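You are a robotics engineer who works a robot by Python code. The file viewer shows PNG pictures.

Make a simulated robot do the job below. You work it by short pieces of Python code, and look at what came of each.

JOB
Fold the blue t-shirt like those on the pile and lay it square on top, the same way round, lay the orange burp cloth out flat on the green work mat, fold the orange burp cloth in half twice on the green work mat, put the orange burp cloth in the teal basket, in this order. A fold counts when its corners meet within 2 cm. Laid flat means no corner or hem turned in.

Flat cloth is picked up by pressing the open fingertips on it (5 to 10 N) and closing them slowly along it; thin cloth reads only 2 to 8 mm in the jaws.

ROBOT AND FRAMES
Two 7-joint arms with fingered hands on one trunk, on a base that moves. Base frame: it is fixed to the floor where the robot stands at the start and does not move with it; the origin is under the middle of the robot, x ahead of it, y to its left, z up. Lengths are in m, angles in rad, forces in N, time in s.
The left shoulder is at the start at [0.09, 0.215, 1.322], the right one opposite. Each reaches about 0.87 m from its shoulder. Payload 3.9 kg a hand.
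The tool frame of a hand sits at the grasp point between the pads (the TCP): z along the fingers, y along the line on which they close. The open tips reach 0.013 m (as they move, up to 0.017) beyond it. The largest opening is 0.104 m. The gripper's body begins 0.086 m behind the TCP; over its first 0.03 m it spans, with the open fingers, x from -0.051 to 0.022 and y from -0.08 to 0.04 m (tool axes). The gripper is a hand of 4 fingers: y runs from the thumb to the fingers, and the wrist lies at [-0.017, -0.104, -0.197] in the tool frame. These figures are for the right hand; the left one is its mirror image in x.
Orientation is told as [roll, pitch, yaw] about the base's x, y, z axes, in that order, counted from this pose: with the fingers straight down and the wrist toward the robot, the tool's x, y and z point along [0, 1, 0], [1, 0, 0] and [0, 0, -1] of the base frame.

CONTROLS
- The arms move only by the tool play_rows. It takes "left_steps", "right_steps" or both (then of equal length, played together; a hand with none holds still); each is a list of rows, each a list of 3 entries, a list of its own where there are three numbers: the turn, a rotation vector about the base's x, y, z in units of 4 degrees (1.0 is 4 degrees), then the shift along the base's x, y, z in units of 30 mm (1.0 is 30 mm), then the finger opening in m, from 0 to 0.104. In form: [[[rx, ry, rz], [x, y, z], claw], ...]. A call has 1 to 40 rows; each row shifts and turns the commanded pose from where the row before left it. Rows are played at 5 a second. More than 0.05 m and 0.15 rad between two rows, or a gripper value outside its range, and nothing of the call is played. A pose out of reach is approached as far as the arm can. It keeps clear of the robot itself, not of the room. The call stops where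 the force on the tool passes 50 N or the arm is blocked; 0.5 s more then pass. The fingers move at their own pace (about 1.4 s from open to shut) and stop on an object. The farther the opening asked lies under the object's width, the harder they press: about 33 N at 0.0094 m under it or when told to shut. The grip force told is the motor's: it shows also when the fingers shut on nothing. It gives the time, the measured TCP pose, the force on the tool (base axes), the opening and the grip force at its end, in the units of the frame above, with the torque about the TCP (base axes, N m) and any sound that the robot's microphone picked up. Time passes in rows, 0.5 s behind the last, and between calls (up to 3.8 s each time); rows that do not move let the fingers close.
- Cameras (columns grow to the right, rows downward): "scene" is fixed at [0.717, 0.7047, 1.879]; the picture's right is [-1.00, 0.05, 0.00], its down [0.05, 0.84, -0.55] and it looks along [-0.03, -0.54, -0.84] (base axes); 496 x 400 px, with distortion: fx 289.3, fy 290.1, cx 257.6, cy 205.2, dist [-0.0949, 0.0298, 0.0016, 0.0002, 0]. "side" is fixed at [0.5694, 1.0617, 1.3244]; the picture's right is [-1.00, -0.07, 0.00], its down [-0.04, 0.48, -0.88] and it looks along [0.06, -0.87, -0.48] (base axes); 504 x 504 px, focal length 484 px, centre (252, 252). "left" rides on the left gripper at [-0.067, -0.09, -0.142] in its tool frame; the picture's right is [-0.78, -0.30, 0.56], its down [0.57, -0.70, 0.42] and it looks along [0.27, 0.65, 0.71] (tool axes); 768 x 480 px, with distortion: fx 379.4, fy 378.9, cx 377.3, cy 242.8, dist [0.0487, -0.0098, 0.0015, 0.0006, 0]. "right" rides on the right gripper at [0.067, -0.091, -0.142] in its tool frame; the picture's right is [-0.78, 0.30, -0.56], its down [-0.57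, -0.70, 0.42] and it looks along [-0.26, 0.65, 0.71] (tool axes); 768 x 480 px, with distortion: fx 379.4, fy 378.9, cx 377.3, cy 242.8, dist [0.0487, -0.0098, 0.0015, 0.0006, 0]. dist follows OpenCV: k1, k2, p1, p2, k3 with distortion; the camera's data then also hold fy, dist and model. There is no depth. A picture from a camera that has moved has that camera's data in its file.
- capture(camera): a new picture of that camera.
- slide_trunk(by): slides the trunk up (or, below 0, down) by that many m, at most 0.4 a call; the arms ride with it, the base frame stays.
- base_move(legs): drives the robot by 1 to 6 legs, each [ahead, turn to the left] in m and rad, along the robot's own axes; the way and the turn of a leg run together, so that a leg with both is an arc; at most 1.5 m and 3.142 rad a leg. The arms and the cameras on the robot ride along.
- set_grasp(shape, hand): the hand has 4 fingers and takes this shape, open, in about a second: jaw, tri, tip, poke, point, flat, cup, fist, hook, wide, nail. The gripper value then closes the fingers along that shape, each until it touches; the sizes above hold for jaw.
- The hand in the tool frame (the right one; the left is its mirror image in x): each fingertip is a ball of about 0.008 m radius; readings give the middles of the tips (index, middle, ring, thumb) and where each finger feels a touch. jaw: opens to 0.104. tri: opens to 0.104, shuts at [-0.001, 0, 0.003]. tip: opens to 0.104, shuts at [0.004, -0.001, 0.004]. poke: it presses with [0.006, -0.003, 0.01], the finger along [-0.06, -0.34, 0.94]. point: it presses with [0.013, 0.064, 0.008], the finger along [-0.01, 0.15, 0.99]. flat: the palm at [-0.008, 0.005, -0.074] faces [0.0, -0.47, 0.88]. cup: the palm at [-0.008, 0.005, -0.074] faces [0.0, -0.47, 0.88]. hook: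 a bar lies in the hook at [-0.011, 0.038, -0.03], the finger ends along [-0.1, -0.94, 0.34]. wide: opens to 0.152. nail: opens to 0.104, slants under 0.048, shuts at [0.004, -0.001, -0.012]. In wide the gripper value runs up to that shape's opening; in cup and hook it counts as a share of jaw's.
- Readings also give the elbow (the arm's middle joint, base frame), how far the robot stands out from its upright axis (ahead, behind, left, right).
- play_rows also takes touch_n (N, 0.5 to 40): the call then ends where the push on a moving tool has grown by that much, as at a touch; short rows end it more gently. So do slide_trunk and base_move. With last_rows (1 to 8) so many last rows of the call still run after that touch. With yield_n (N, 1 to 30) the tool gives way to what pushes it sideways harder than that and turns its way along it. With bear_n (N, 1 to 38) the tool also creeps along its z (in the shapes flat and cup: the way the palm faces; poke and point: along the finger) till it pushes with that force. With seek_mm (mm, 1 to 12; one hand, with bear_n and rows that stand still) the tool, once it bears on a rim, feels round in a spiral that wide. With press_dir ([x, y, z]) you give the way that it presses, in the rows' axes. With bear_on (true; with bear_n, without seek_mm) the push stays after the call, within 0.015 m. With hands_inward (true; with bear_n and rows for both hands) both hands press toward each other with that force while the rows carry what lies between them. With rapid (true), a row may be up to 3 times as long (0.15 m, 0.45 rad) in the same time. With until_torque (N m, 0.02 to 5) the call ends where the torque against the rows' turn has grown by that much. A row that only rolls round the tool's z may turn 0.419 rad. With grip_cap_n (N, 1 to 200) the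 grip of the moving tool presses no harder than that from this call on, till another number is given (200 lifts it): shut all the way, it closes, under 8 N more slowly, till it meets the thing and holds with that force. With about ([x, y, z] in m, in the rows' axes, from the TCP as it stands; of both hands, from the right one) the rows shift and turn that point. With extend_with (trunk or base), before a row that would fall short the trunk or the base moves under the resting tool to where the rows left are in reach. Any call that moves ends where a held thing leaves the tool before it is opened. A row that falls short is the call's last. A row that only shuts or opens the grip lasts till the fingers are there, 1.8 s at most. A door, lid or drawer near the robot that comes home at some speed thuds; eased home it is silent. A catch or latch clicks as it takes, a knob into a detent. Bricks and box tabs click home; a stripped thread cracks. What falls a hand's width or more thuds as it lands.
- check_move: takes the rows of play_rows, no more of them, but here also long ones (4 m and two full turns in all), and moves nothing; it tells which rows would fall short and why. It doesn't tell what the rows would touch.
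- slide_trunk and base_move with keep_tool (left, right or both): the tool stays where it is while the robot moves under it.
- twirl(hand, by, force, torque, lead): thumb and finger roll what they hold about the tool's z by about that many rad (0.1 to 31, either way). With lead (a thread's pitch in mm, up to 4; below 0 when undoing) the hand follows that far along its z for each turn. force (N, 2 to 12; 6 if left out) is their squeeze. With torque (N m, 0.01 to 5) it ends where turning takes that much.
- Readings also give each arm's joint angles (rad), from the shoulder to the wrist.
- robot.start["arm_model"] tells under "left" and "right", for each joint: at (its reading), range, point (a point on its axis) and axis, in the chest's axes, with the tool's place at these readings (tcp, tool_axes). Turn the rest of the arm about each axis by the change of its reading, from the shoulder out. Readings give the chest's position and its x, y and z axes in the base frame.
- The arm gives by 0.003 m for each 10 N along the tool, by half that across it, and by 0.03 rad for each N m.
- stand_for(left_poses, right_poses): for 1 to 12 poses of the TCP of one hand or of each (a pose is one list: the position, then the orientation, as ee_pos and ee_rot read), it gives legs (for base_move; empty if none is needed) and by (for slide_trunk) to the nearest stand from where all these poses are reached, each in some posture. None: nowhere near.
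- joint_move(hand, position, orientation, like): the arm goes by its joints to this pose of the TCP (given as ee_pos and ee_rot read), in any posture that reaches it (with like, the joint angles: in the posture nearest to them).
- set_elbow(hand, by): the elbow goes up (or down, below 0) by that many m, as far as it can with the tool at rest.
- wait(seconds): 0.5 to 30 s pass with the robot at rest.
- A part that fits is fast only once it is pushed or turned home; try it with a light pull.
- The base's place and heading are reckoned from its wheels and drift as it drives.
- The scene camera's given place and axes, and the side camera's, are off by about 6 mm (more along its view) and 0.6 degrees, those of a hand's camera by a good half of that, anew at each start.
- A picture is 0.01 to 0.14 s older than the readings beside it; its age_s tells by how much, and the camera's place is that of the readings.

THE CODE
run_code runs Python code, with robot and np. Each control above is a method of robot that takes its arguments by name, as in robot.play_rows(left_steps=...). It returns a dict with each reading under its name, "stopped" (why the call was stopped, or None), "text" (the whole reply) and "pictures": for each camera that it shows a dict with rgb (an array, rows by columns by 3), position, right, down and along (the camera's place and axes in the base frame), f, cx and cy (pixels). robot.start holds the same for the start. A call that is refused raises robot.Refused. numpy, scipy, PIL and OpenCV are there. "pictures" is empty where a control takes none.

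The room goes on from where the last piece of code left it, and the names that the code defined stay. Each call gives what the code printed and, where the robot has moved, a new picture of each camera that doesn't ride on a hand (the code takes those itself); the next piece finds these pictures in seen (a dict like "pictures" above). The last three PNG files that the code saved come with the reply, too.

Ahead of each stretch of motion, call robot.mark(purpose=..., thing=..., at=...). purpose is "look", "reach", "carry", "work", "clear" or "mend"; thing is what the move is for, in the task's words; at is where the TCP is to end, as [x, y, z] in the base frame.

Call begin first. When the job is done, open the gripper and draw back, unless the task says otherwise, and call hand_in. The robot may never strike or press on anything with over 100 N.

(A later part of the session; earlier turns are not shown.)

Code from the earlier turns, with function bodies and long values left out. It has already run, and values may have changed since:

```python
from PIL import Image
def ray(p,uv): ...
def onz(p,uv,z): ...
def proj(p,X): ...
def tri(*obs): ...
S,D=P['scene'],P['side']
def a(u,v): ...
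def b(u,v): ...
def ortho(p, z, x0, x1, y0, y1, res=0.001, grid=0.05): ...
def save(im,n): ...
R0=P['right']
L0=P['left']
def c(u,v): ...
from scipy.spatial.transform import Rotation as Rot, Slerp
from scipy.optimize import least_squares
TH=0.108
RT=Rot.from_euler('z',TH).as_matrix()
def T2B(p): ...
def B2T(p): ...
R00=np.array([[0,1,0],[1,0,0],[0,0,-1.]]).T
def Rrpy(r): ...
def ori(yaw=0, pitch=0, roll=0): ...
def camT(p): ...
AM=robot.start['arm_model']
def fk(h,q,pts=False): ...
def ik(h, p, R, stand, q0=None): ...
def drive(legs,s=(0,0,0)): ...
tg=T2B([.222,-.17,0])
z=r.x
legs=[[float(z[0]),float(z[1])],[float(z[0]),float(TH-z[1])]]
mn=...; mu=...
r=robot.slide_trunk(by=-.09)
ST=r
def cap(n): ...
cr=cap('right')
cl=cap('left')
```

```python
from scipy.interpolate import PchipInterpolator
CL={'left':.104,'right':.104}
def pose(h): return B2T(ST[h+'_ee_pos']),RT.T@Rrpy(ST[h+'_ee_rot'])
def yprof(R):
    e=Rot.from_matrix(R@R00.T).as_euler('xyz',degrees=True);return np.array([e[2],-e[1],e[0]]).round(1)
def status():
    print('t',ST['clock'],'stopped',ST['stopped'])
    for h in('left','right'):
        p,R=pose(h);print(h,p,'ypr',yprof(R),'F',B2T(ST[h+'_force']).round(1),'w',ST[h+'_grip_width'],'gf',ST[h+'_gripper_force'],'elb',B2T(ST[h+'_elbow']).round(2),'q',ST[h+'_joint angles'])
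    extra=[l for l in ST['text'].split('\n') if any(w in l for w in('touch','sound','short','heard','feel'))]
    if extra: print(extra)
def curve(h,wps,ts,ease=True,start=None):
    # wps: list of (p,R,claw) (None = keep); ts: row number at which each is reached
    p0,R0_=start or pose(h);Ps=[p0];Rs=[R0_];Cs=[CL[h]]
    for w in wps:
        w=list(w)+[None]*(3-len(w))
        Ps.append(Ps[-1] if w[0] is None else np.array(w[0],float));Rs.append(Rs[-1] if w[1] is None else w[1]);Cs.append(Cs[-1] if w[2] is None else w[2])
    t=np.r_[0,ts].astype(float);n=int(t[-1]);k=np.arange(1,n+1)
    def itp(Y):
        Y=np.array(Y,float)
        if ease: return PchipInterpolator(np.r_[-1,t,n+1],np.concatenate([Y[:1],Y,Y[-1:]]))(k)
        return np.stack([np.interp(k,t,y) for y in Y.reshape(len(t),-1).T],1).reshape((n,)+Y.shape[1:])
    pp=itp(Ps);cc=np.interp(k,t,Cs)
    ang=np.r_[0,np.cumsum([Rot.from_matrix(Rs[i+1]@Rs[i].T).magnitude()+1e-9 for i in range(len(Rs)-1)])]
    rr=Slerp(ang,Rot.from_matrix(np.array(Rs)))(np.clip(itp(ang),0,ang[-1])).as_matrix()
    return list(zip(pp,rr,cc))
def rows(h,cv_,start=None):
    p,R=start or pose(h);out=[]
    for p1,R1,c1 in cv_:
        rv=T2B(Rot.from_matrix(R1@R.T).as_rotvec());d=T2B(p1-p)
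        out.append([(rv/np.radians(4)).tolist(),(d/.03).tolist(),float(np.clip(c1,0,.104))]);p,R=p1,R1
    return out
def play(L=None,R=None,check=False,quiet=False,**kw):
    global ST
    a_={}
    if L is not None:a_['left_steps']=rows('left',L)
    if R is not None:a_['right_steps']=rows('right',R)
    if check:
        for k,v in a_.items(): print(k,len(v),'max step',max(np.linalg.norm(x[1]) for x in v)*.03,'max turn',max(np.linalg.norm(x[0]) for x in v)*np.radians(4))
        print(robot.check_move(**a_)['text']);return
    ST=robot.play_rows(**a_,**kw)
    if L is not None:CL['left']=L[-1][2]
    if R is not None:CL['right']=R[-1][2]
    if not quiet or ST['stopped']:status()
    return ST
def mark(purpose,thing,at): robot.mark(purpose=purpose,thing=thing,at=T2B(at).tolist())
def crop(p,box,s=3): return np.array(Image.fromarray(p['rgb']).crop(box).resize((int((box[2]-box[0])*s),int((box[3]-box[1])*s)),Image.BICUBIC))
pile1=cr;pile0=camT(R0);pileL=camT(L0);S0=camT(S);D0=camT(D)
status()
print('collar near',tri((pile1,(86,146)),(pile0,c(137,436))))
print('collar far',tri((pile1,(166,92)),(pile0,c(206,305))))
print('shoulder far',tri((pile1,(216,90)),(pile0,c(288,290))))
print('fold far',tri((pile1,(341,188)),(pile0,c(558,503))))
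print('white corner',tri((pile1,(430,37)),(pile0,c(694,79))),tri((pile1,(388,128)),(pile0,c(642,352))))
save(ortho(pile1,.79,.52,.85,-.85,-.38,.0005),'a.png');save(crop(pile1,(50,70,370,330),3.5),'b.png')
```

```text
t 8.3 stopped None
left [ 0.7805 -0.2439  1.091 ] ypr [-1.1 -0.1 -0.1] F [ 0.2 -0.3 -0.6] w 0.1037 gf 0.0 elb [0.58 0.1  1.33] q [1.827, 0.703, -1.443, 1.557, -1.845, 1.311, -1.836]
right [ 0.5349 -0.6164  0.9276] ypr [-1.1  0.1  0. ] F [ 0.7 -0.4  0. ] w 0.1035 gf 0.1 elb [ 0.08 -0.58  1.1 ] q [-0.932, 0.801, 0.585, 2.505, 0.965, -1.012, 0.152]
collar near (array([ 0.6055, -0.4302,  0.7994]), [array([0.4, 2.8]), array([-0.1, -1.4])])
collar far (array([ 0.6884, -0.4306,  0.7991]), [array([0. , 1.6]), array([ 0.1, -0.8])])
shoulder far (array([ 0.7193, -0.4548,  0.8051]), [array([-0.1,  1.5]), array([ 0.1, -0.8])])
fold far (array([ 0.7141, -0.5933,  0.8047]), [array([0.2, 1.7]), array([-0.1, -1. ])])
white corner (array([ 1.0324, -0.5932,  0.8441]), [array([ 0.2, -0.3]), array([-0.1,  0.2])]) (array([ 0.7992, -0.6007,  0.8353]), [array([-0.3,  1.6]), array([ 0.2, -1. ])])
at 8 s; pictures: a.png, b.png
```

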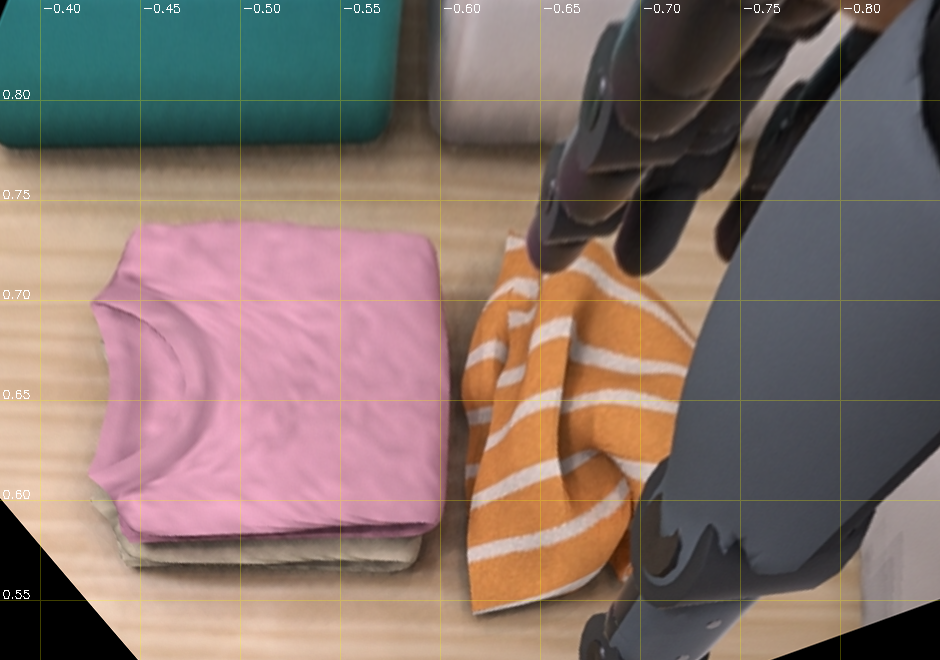

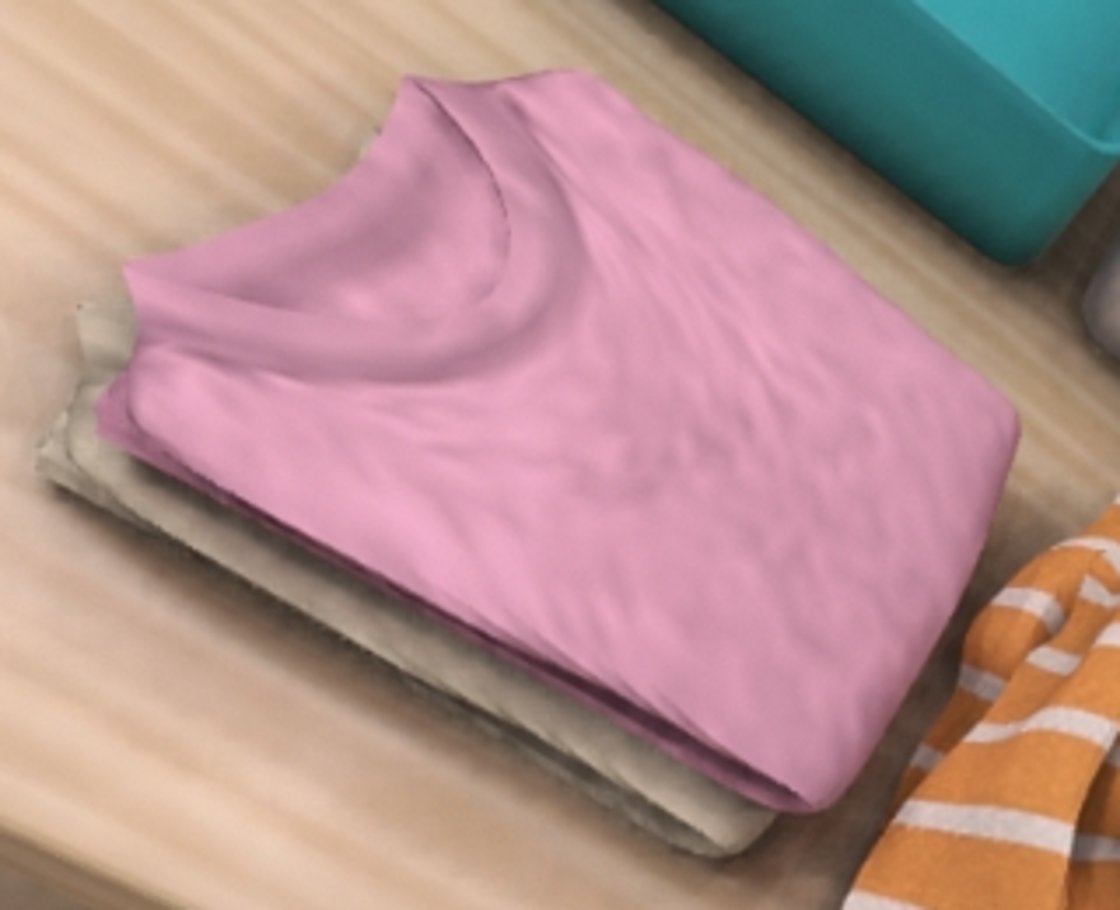

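```python
mark('reach','blue t-shirt',[.87,-.73,.95])
cv_=curve('right',[([.68,-.66,.97],ori(-8,2),.09),([.86,-.73,.96],ori(-15,5),.08)],[6,13])
play(R=cv_,check=True)
play(R=cv_)
cr=cap('right');save(cr['rgb'],'a.png');b1=cr
```

```text
right_steps 13 max step 0.03670607083206265 max turn 0.027176679251699216
every row is in reach
right fingertips at the last pose, as now bent (base frame): [[0.995, -0.63, 0.961], [0.992, -0.653, 0.96], [0.988, -0.677, 0.964], [0.876, -0.624, 0.953]]
t 11.3 stopped None
left [ 0.7808 -0.2439  1.0899] ypr [-1.1 -0.1 -0.1] F [-0.3  0.3  0. ] w 0.1037 gf 0.2 elb [0.58 0.1  1.33] q [1.831, 0.703, -1.44, 1.555, -1.84, 1.314, -1.84]
right [ 0.8602 -0.7313  0.9588] ypr [-15.    4.7  -0.1] F [ 0.7 -0.2  0.1] w 0.079 gf 0.0 elb [ 0.4  -0.64  1.1 ] q [0.415, 1.126, -0.236, 1.396, 0.913, -0.99, 0.365]
at 11 s; pictures: scene, side, a.png
```

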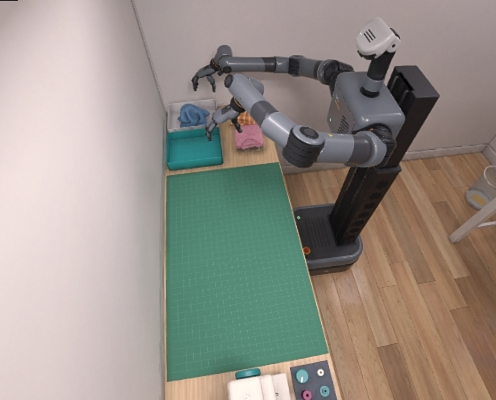

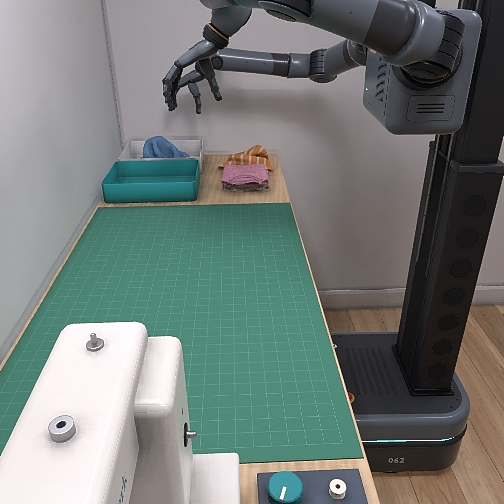

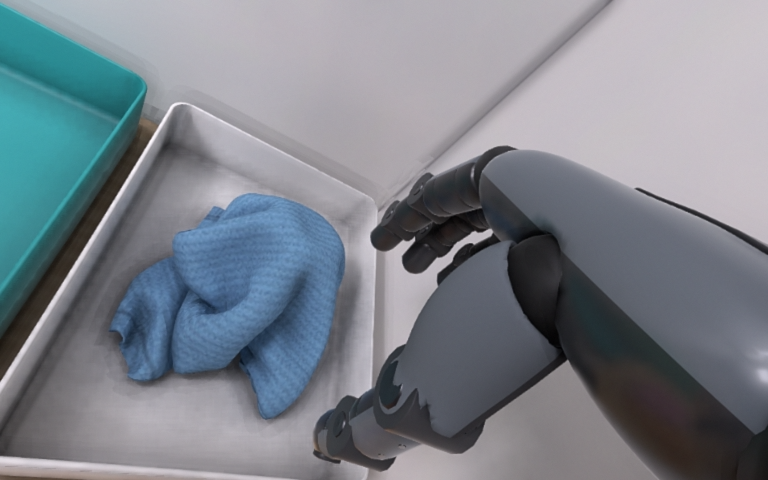

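```python
save(crop(b1,(90,170,370,440),4),'a.png')
save(ortho(b1,.78,.78,1.1,-.86,-.56,.0004),'b.png')
save(np.hstack([crop(pile1,(380,70,540,190),5),crop(cl,(688,0,768,120),5)]),'c.png')
```

```text
at 11 s; pictures: a.png, b.png, c.png
```

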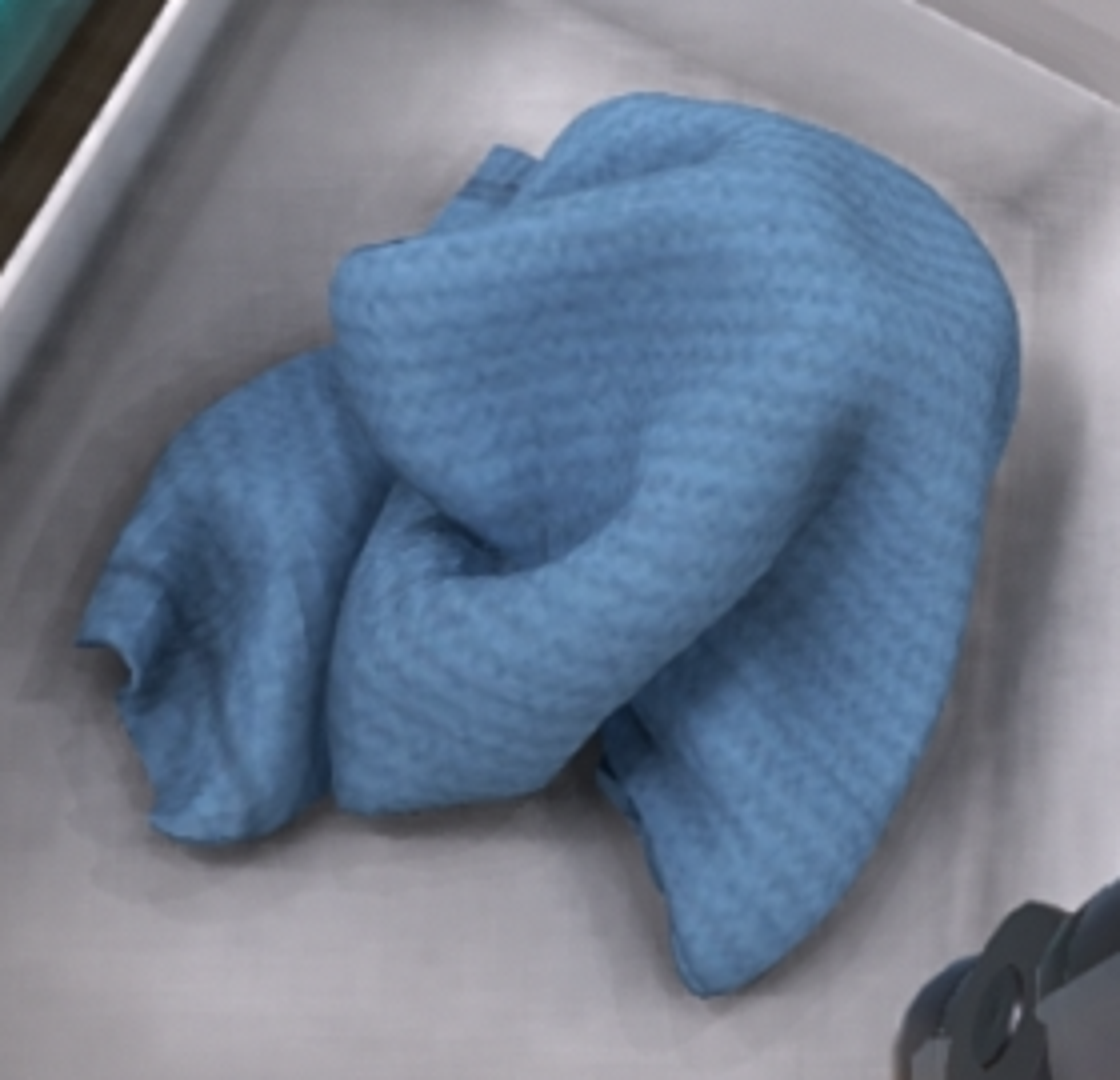

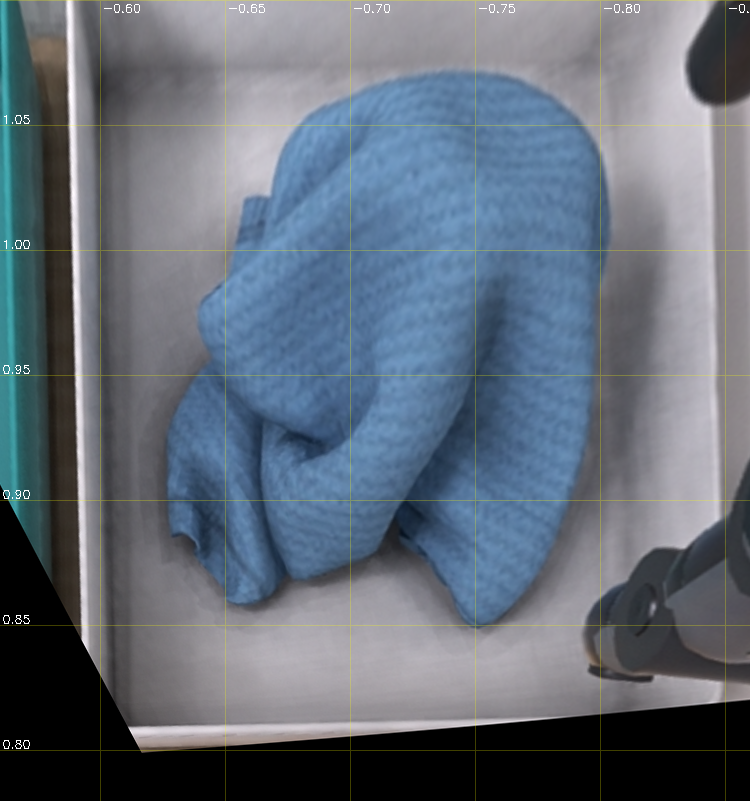

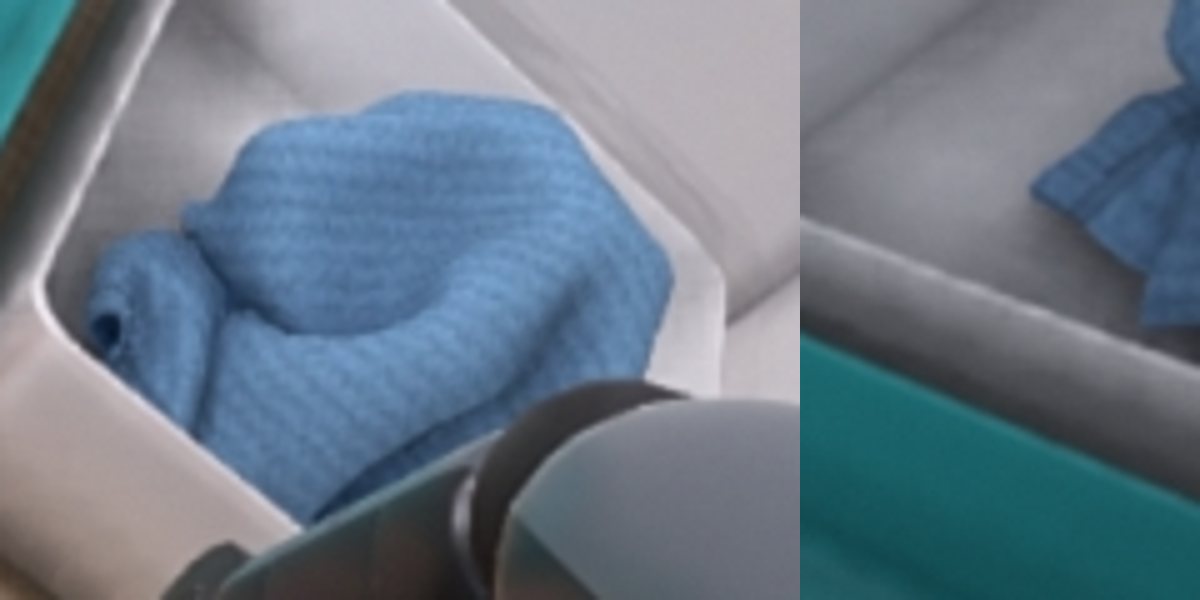

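```python
def e(u,v): return (90+u/4-.5,170+v/4-.5)
def g(u,v): return (380+u/5-.5,70+v/5-.5)
print('cuff tip',tri((b1,e(80,642)),(pile1,g(92,318))))
print('cuff tip2',tri((b1,e(125,665)),(pile1,g(122,320))))
print('crease',tri((b1,e(395,478)),(pile1,g(232,305))))
print('knob',tri((b1,e(335,280)),(pile1,g(185,210))))
print('rim far-left',tri((b1,(177,103)),(pile1,(430,37))))
print('rim far-right',tri((b1,(377,203)),(pile1,(524,125))))
for z in(.76,.775,.79): print(z,onz(b1,[e(80,642),e(160,825),e(230,620),e(330,350),e(330,780),(0,470),(0,385)],z))
print(onz(b1,[(0,385),(100,235),(0,465),(250,475)],.82))
```

```text
cuff tip (array([ 0.8851, -0.628 ,  0.784 ]), [array([-1.4, -0.8]), array([0.4, 0.6])])
cuff tip2 (array([ 0.8807, -0.6345,  0.792 ]), [array([-3.1, -1.7]), array([1. , 1.3])])
crease (array([ 0.9282, -0.6628,  0.7887]), [array([-1.4, -0.9]), array([0.6, 0.7])])
knob (array([ 0.9723, -0.6404,  0.7771]), [array([0.9, 0.6]), array([-0.3, -0.5])])
rim far-left (array([ 1.0714, -0.5967,  0.8285]), [array([-0.4, -0.5]), array([0.1, 0.3])])
rim far-right (array([ 1.079 , -0.8104,  0.828 ]), [array([-0.1, -0. ]), array([0., 0.])])
0.76 [[ 0.8931 -0.6282  0.76  ]
 [ 0.8654 -0.6527  0.76  ]
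 [ 0.9037 -0.649   0.76  ]
 [ 0.9662 -0.6446  0.76  ]
 [ 0.8789 -0.6763  0.76  ]
 [ 0.8048 -0.6129  0.76  ]
 [ 0.8467 -0.5906  0.76  ]]
0.775 [[ 0.8879 -0.6287  0.775 ]
 [ 0.8614 -0.6521  0.775 ]
 [ 0.898  -0.6485  0.775 ]
 [ 0.9577 -0.6444  0.775 ]
 [ 0.8743 -0.6746  0.775 ]
 [ 0.8035 -0.6141  0.775 ]
 [ 0.8435 -0.5928  0.775 ]]
0.79 [[ 0.8827 -0.6292  0.79  ]
 [ 0.8574 -0.6515  0.79  ]
 [ 0.8923 -0.6481  0.79  ]
 [ 0.9492 -0.6441  0.79  ]
 [ 0.8698 -0.6729  0.79  ]
 [ 0.8023 -0.6153  0.79  ]
 [ 0.8404 -0.595   0.79  ]]
[[ 0.8342 -0.5993  0.82  ]
 [ 0.9304 -0.6     0.82  ]
 [ 0.8018 -0.6166  0.82  ]
 [ 0.808  -0.7345  0.82  ]]
at 11 s; pictures: none, as the robot has not moved
```

```python
mark('reach','blue t-shirt',[.89,-.642,.765])
Rg=ori(0,6)
cv_=curve('right',[([.888,-.65,.88],Rg,.06),([.89,-.643,.80],Rg,.06)],[6,11])
play(R=cv_,check=True)
play(R=cv_)
cr=cap('right');save(cr['rgb'],'a.png')
```

```text
right_steps 11 max step 0.02647111289920363 max turn 0.0631161249496856
every row is in reach
right fingertips at the last pose, as now bent (base frame): [[1.001, -0.526, 0.801], [1.004, -0.548, 0.801], [1.006, -0.571, 0.805], [0.907, -0.547, 0.792]]
t 13.9 stopped None
left [ 0.7812 -0.2438  1.0897] ypr [-1.1 -0.1 -0.1] F [ 0.3 -0.4  0.2] w 0.1037 gf 0.1 elb [0.58 0.1  1.33] q [1.831, 0.703, -1.44, 1.553, -1.841, 1.314, -1.84]
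right [ 0.8896 -0.6423  0.8007] ypr [0.2 6.1 0.2] F [-0.7 -0.3  0.5] w 0.0604 gf 0.1 elb [ 0.43 -0.59  1.04] q [0.452, 0.848, -0.412, 1.168, 0.901, -0.684, 0.08]
at 14 s; pictures: scene, side, a.png
```

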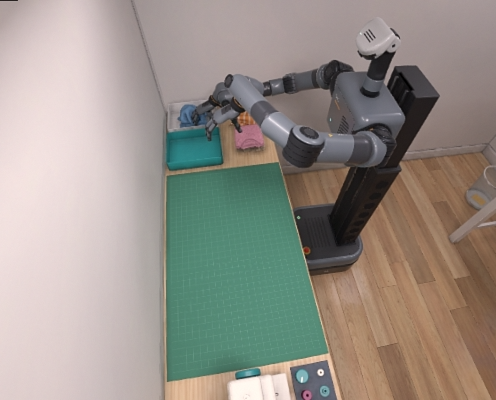

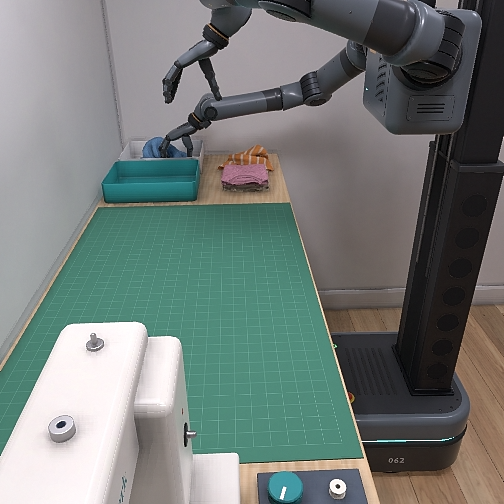

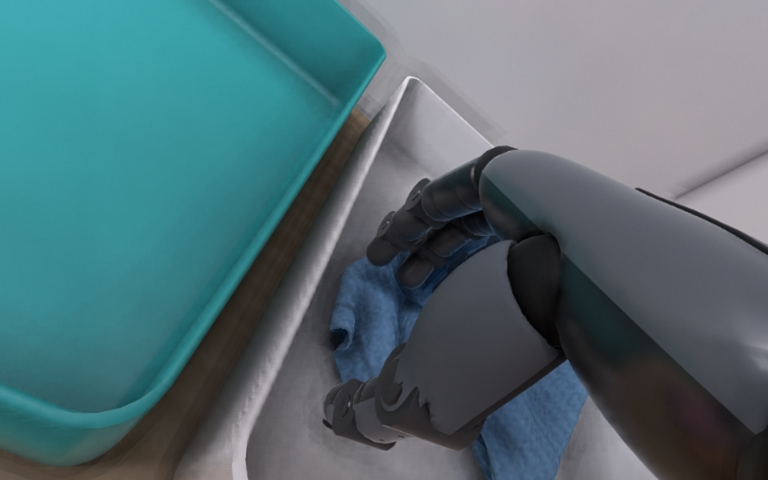

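```python
play(R=curve('right',[([.89,-.643,.757],Rg,.06)],[6],ease=False),touch_n=3)
print(ST['text'])
def still(h,c0,c1,n,hold=0):
    p,R_=pose(h);return [(p,R_,c_) for c_ in list(np.linspace(c0,c1,n+1)[1:])+[c1]*hold]
mark('reach','blue t-shirt',pose('right')[0])
play(R=still('right',.06,0,8,2),bear_n=4)
print(ST['text'])
cr=cap('right');save(cr['rgb'],'a.png')
```

```text
t 15.6 stopped stopped in row 4 (right hand): the force on the tool changed by as much as was asked; the commanded pose now lies on the row's line, as far along as the tool got
left [ 0.7811 -0.2439  1.0896] ypr [-1.1 -0.1 -0.1] F [0.9 0.6 0.4] w 0.1037 gf 0.0 elb [0.58 0.1  1.33] q [1.831, 0.703, -1.44, 1.553, -1.84, 1.314, -1.84]
right [ 0.8911 -0.6439  0.7809] ypr [0.2 6.1 0.1] F [0.  0.  0.7] w 0.0603 gf 0.0 elb [ 0.43 -0.59  1.04] q [0.464, 0.819, -0.426, 1.101, 0.911, -0.646, 0.044]
clock: 15.6
left_ee_pos: [0.8028, -0.1583, 1.0896]
left_ee_rot: [-0.002, 0.002, 0.089]
left_force: [0.8, 0.7, 0.4]
left_torque: [0.01, -0.02, 0.0]
left_grip_width: 0.1037
left_gripper_force: 0.0
left_shape: jaw
left_fingertips: [[-0.0121, 0.0592, 0.0029], [0.0105, 0.0601, 0.0038], [0.0348, 0.0601, 0.0001], [0.0, -0.0596, 0.0018]]
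left_joint angles: [1.831, 0.703, -1.44, 1.553, -1.84, 1.314, -1.84]
left_elbow: [0.5684, 0.1631, 1.331]
right_ee_pos: [0.9553, -0.5441, 0.7809]
right_ee_rot: [0.001, -0.107, 0.111]
right_force: [0.0, 0.0, 0.7]
right_torque: [0.0, -0.03, 0.01]
right_grip_width: 0.0603
right_gripper_force: 0.0
right_shape: jaw
right_fingertips: [[0.0093, 0.038, 0.004], [-0.0114, 0.0384, 0.0041], [-0.033, 0.0386, 0.0006], [0.0, -0.0393, 0.003]]
right_joint angles: [0.464, 0.819, -0.426, 1.101, 0.911, -0.646, 0.044]
right_elbow: [0.4885, -0.5355, 1.0424]
right joints allow a turn about the tool's z of: [1.745, -0.524]
trunk travel left (down, up): [-0.66, 0.28]
robot x, y, heading: [0.2364, -0.1433, 0.087]
stands out: [0.747, 0.241, 0.343, 0.519]
chest position: [0.2362, -0.144, 1.2066]
chest axes: [[0.9961, 0.0881, -0.0001], [-0.0881, 0.9961, 0.0002], [0.0001, -0.0002, 1.0]]
stopped in row 4 (right hand): the force on the tool changed by as much as was asked; the commanded pose now lies on the row's line, as far along as the tool got
t 20.5 stopped None
left [ 0.7806 -0.2434  1.0899] ypr [-1.1 -0.1 -0.1] F [-0.4 -0.1 -0.1] w 0.1037 gf 0.2 elb [0.58 0.1  1.33] q [1.831, 0.703, -1.44, 1.553, -1.841, 1.314, -1.84]
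right [ 0.8935 -0.6433  0.78  ] ypr [ 0.2  6.4 -0. ] F [0.5 1.1 6.4] w 0.0001 gf 27.9 elb [ 0.43 -0.59  1.04] q [0.473, 0.81, -0.429, 1.084, 0.913, -0.635, 0.033]
clock: 20.5
left_ee_pos: [0.8023, -0.1578, 1.0899]
left_ee_rot: [-0.002, 0.002, 0.089]
left_force: [-0.4, -0.1, -0.1]
left_mean force: [-0.07, 0.04, 0.07]
left_torque: [0.01, -0.03, 0.02]
left_grip_width: 0.1037
left_gripper_force: 0.2
left_shape: jaw
left_fingertips: [[-0.0121, 0.0592, 0.0029], [0.0105, 0.0601, 0.0038], [0.0348, 0.0601, 0.0001], [0.0, -0.0596, 0.0018]]
left_joint angles: [1.831, 0.703, -1.44, 1.553, -1.841, 1.314, -1.84]
left_elbow: [0.5684, 0.1631, 1.331]
right_ee_pos: [0.9576, -0.5432, 0.78]
right_ee_rot: [0.0, -0.111, 0.112]
right_force: [0.4, 1.1, 6.4]
right_mean force: [0.66, 0.07, 3.53]
right_torque: [-0.01, -0.03, 0.05]
right_grip_width: 0.0001
right_gripper_force: 27.9
right_shape: jaw
right_fingertips: [[0.0075, 0.0042, 0.0053], [-0.0109, 0.0048, 0.005], [-0.0285, 0.0011, -0.0002], [-0.0002, -0.0104, 0.0043]]
right_joint angles: [0.473, 0.81, -0.429, 1.084, 0.913, -0.635, 0.033]
right_elbow: [0.4938, -0.5355, 1.0389]
right joints allow a turn about the tool's z of: [1.745, -0.524]
trunk travel left (down, up): [-0.66, 0.28]
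robot x, y, heading: [0.2364, -0.1433, 0.087]
stands out: [0.725, 0.241, 0.343, 0.518]
chest position: [0.2357, -0.1435, 1.2066]
chest axes: [[0.9961, 0.0882, 0.0003], [-0.0882, 0.9961, -0.0003], [-0.0003, 0.0003, 1.0]]
at 21 s; pictures: scene, side, a.png
```

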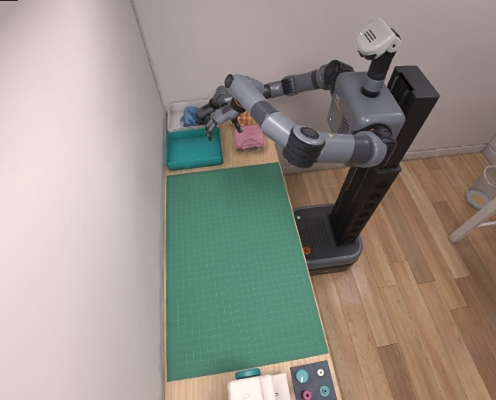

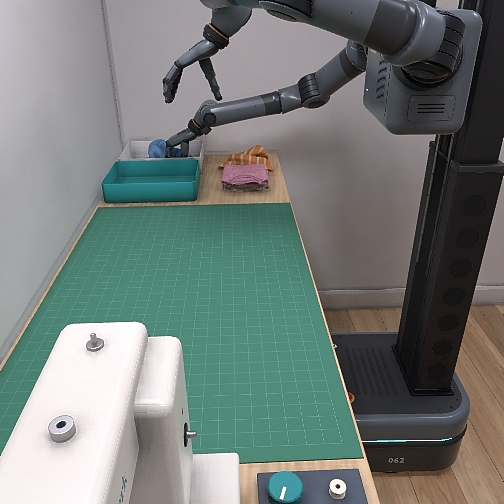

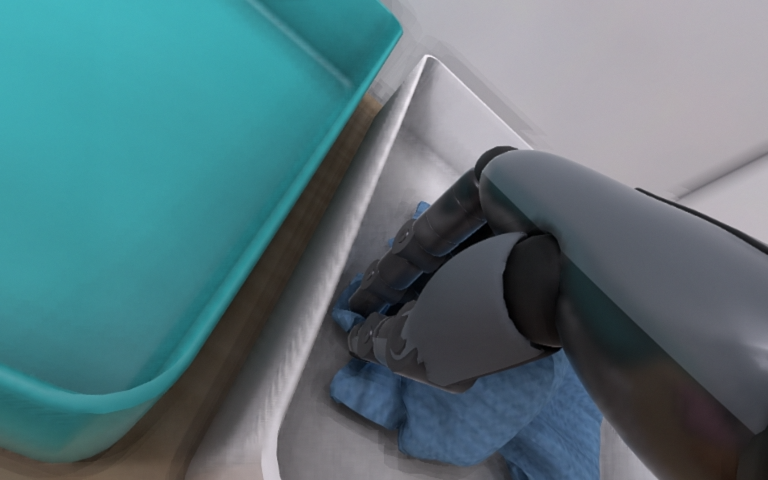

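```python
mark('carry','blue t-shirt',[.9,-.66,.93])
play(R=curve('right',[([.90,-.665,.92],ori(0,12),0)],[8]))
cr=cap('right');save(cr['rgb'],'a.png');print(ST['right_fingertips'])
```

```text
t 23.2 stopped None
left [ 0.7811 -0.2439  1.0897] ypr [-1.1 -0.1 -0.1] F [ 0.2 -0.6 -0.6] w 0.1037 gf 0.0 elb [0.58 0.1  1.33] q [1.831, 0.703, -1.44, 1.553, -1.84, 1.314, -1.84]
right [ 0.8987 -0.6656  0.9171] ypr [-0.5 11.9  0.3] F [-0.3 -0.3 -0.3] w 0.0001 gf 33.3 elb [ 0.41 -0.62  1.07] q [0.419, 0.995, -0.274, 1.372, 0.953, -0.784, 0.126]
[[0.0077, 0.0058, 0.0056], [-0.0114, 0.0057, 0.0048], [-0.0292, 0.0, -0.0001], [-0.0009, -0.0049, 0.0034]]
at 24 s; pictures: scene, side, a.png
```

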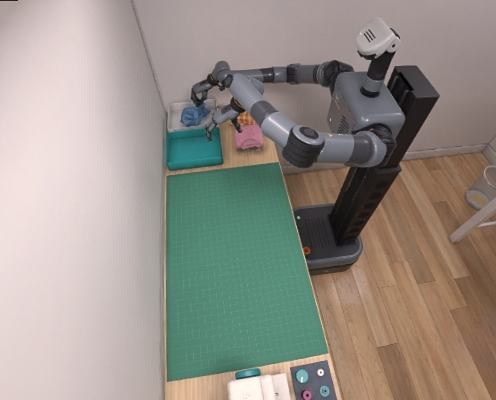

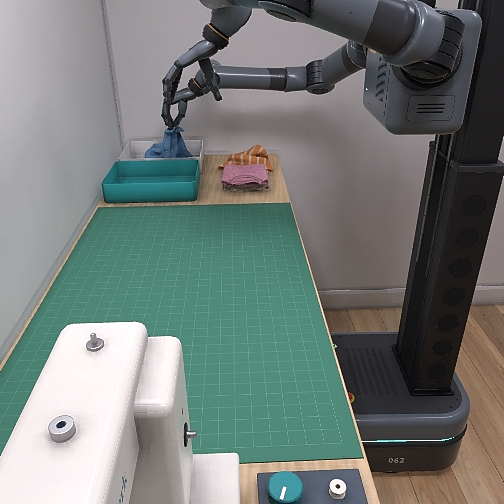

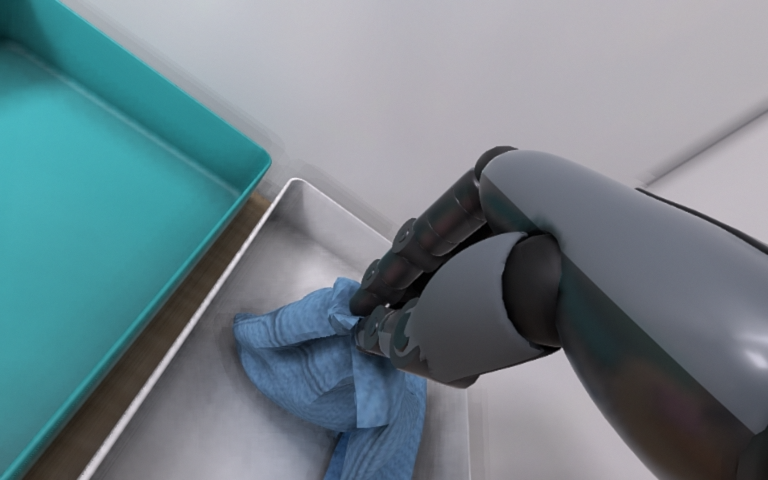

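```python
mark('carry','blue t-shirt',[.88,-.62,1.30])
cR=curve('right',[([.90,-.68,1.12],ori(0,28),0),([.88,-.63,1.30],ori(5,45),0)],[8,16])
cL=curve('left',[([.68,.06,1.0],ori(-65,25),.08)],[16])
play(cL,cR,check=True)
play(cL,cR)
cr=cap('right');cl=cap('left');save(cl['rgb'],'a.png');save(cr['rgb'],'b.png')
```

```text
left_steps 16 max step 0.03101865481729967 max turn 0.11093921135850243
right_steps 16 max step 0.0336926266657123 max turn 0.05124521324659637
left hand would fall short: row 10, 11, 12, 13, 14, 15 (row 10: joint 7 at its end (1 is at the shoulder); short by 0.021 m and 0.07 rad; another posture of the arm reaches the last pose; with extend_with the robot looks for a place from which the rows are in reach)
left fingertips at the last pose, as now bent (base frame): [[0.688, 0.079, 1.023], [0.708, 0.09, 1.022], [0.728, 0.104, 1.026], [0.642, 0.179, 0.974]]
right fingertips at the last pose, as now bent (base frame): [[0.948, -0.523, 1.3], [0.952, -0.541, 1.3], [0.948, -0.56, 1.299], [0.941, -0.533, 1.294]]
t 27.3 stopped None
left [ 0.7158 -0.0534  1.0337] ypr [-40.   15.9  -3. ] F [-0.4 -0.4  0.7] w 0.087 gf 0.0 elb [0.4  0.32 1.25] q [0.925, 1.627, -0.995, 2.154, -1.562, 0.471, -3.009]
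right [ 0.8965 -0.6709  1.1731] ypr [ 1.6 33.  -0.1] F [ 0.6  0.2 -0.4] w 0.0001 gf 33.3 elb [ 0.39 -0.66  1.13] q [0.403, 1.21, 0.038, 1.646, 1.075, -0.806, 0.178]
['left hand out of reach, approached as far as the arm can: row 10 (row 10: joint 7 at its end (1 is at the shoulder); short by 0.02 m and 0.07 rad)']
at 28 s; pictures: scene, side, a.png, b.png
```

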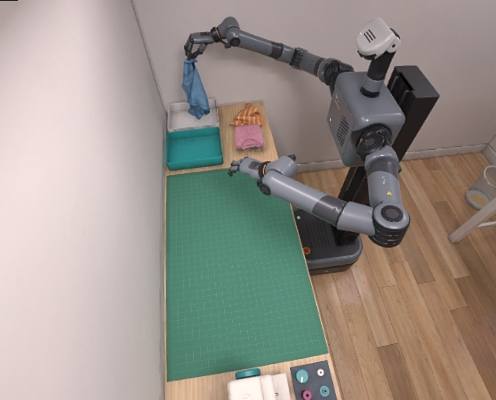

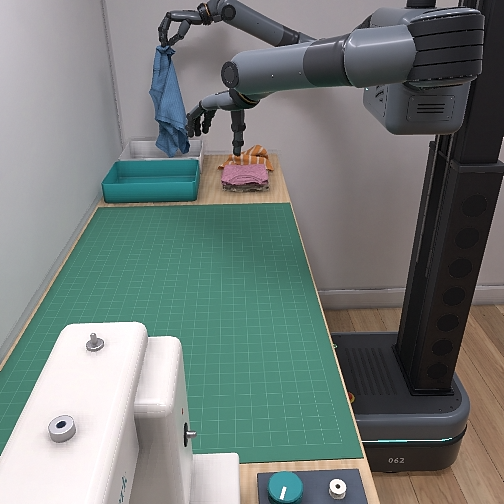

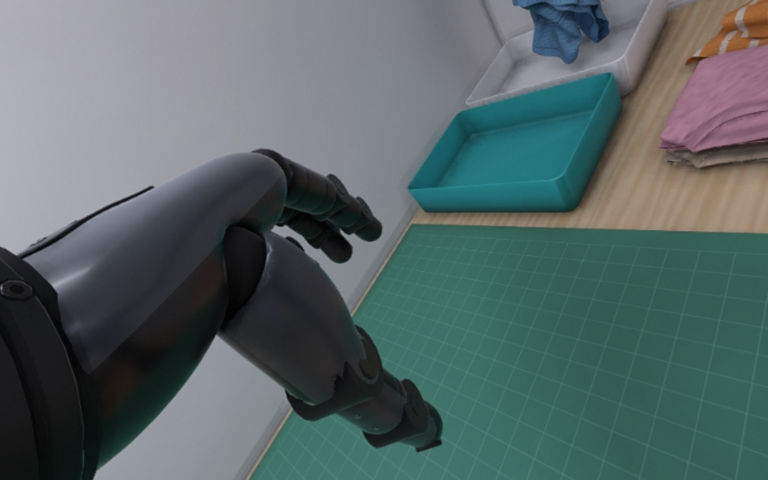

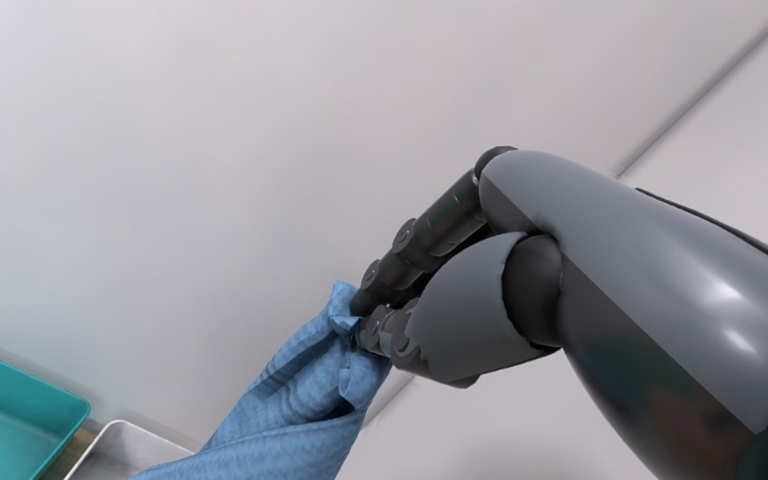

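```python
def stand():
    c_=B2T(ST['chest position']);return (c_[0],c_[1],ST['robot x, y, heading'][2]-TH,c_[2])
def rpyB(R): return Rot.from_matrix(RT@R@R00.T).as_euler('xyz').tolist()
tp,tR=[.68,.08,1.02],ori(-65,45)
e_,q=ik('left',tp,tR,stand(),np.array([.1,1.0,0,1.9,.6,-.9,.2]));print(e_,q)
def ok(L=None,R=None):
    a_={}
    if L is not None:a_['left_steps']=rows('left',L)
    if R is not None:a_['right_steps']=rows('right',R)
    t=robot.check_move(**a_)['text']
    good=t.startswith('every row is in reach')
    if not good: print(t)
    return good
def go(L=None,R=None,**kw):
    if not ok(L,R): raise RuntimeError('not in reach')
    return play(L,R,**kw)
if e_<.002:
    mark('reach','blue t-shirt',tp)
    ST=robot.joint_move(hand='left',position=T2B(tp).tolist(),orientation=rpyB(tR),like=q.tolist());CL['left']=.087;status()
    mark('carry','blue t-shirt',[.80,-.22,1.22])
    go(R=curve('right',[([.88,-.62,1.27],ori(8,42),0),([.84,-.42,1.28],ori(25,45),0),([.80,-.22,1.22],ori(45,45),0)],[5,12,21]))
    cr=cap('right');cl=cap('left');save(cl['rgb'],'a.png');save(cr['rgb'],'b.png')
```

```text
0.0 [-0.1   0.44  0.51  2.15  1.86 -1.45 -0.9 ]
t 33.1 stopped None
left [0.6797 0.0798 1.0202] ypr [-64.7  45.1  -0.3] F [-0.4  0.  -0.8] w 0.087 gf 0.1 elb [0.26 0.27 1.01] q [-0.244, 0.796, 0.407, 2.121, 2.133, -1.148, -1.03]
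right [ 0.8969 -0.6709  1.1732] ypr [ 1.7 32.8 -0.1] F [ 0.3  0.3 -0.2] w 0.0001 gf 33.1 elb [ 0.39 -0.66  1.13] q [0.407, 1.21, 0.035, 1.646, 1.072, -0.808, 0.182]
t 37.9 stopped None
left [0.6799 0.08   1.0199] ypr [-64.7  45.   -0.2] F [0.6 0.3 0.4] w 0.087 gf 0.0 elb [0.26 0.27 1.01] q [-0.244, 0.798, 0.405, 2.121, 2.131, -1.148, -1.03]
right [ 0.8002 -0.2209  1.2201] ypr [44.5 45.1  0.1] F [ 0.1  0.2 -0.3] w 0.0001 gf 32.6 elb [ 0.46 -0.6   1.09] q [0.653, 0.913, -0.367, 2.253, 0.878, -0.756, 0.431]
at 38 s; pictures: scene, side, a.png, b.png
```

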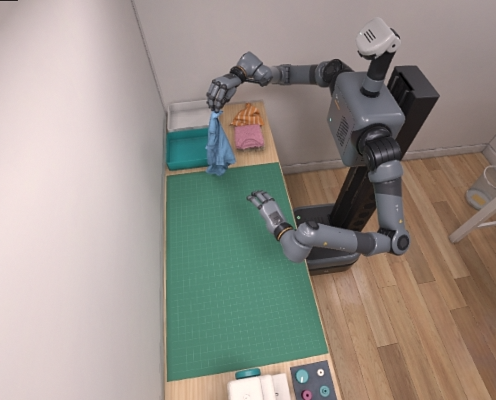

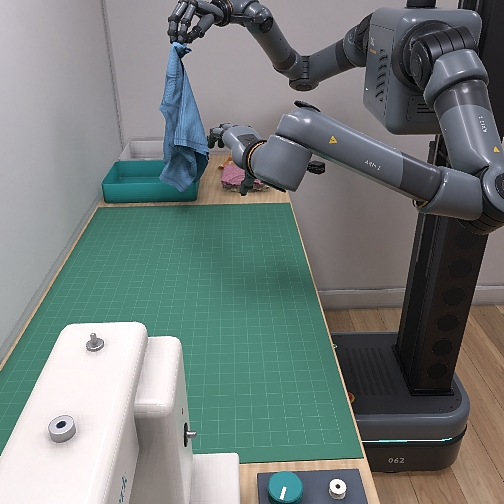

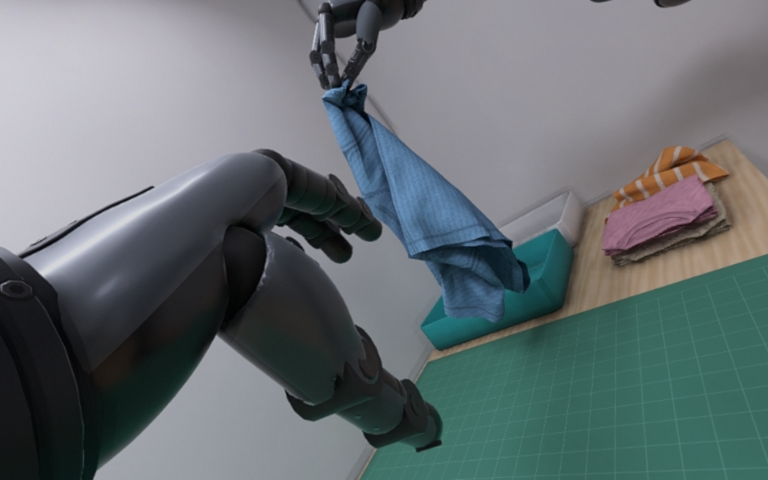

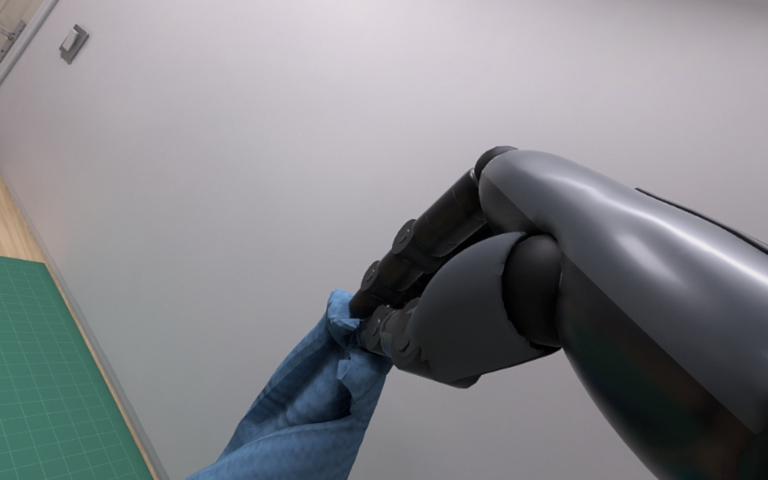

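```python
cs=camT(seen['scene']);cd=camT(seen['side'])
save(crop(cl,(300,60,560,340),4),'a.png')
save(np.hstack([crop(cd,(140,25,230,205),6),crop(cs,(190,95,250,185),12)]),'b.png')
save(crop(cr,(180,270,420,480),4),'c.png')
```

```text
at 38 s; pictures: a.png, b.png, c.png
```

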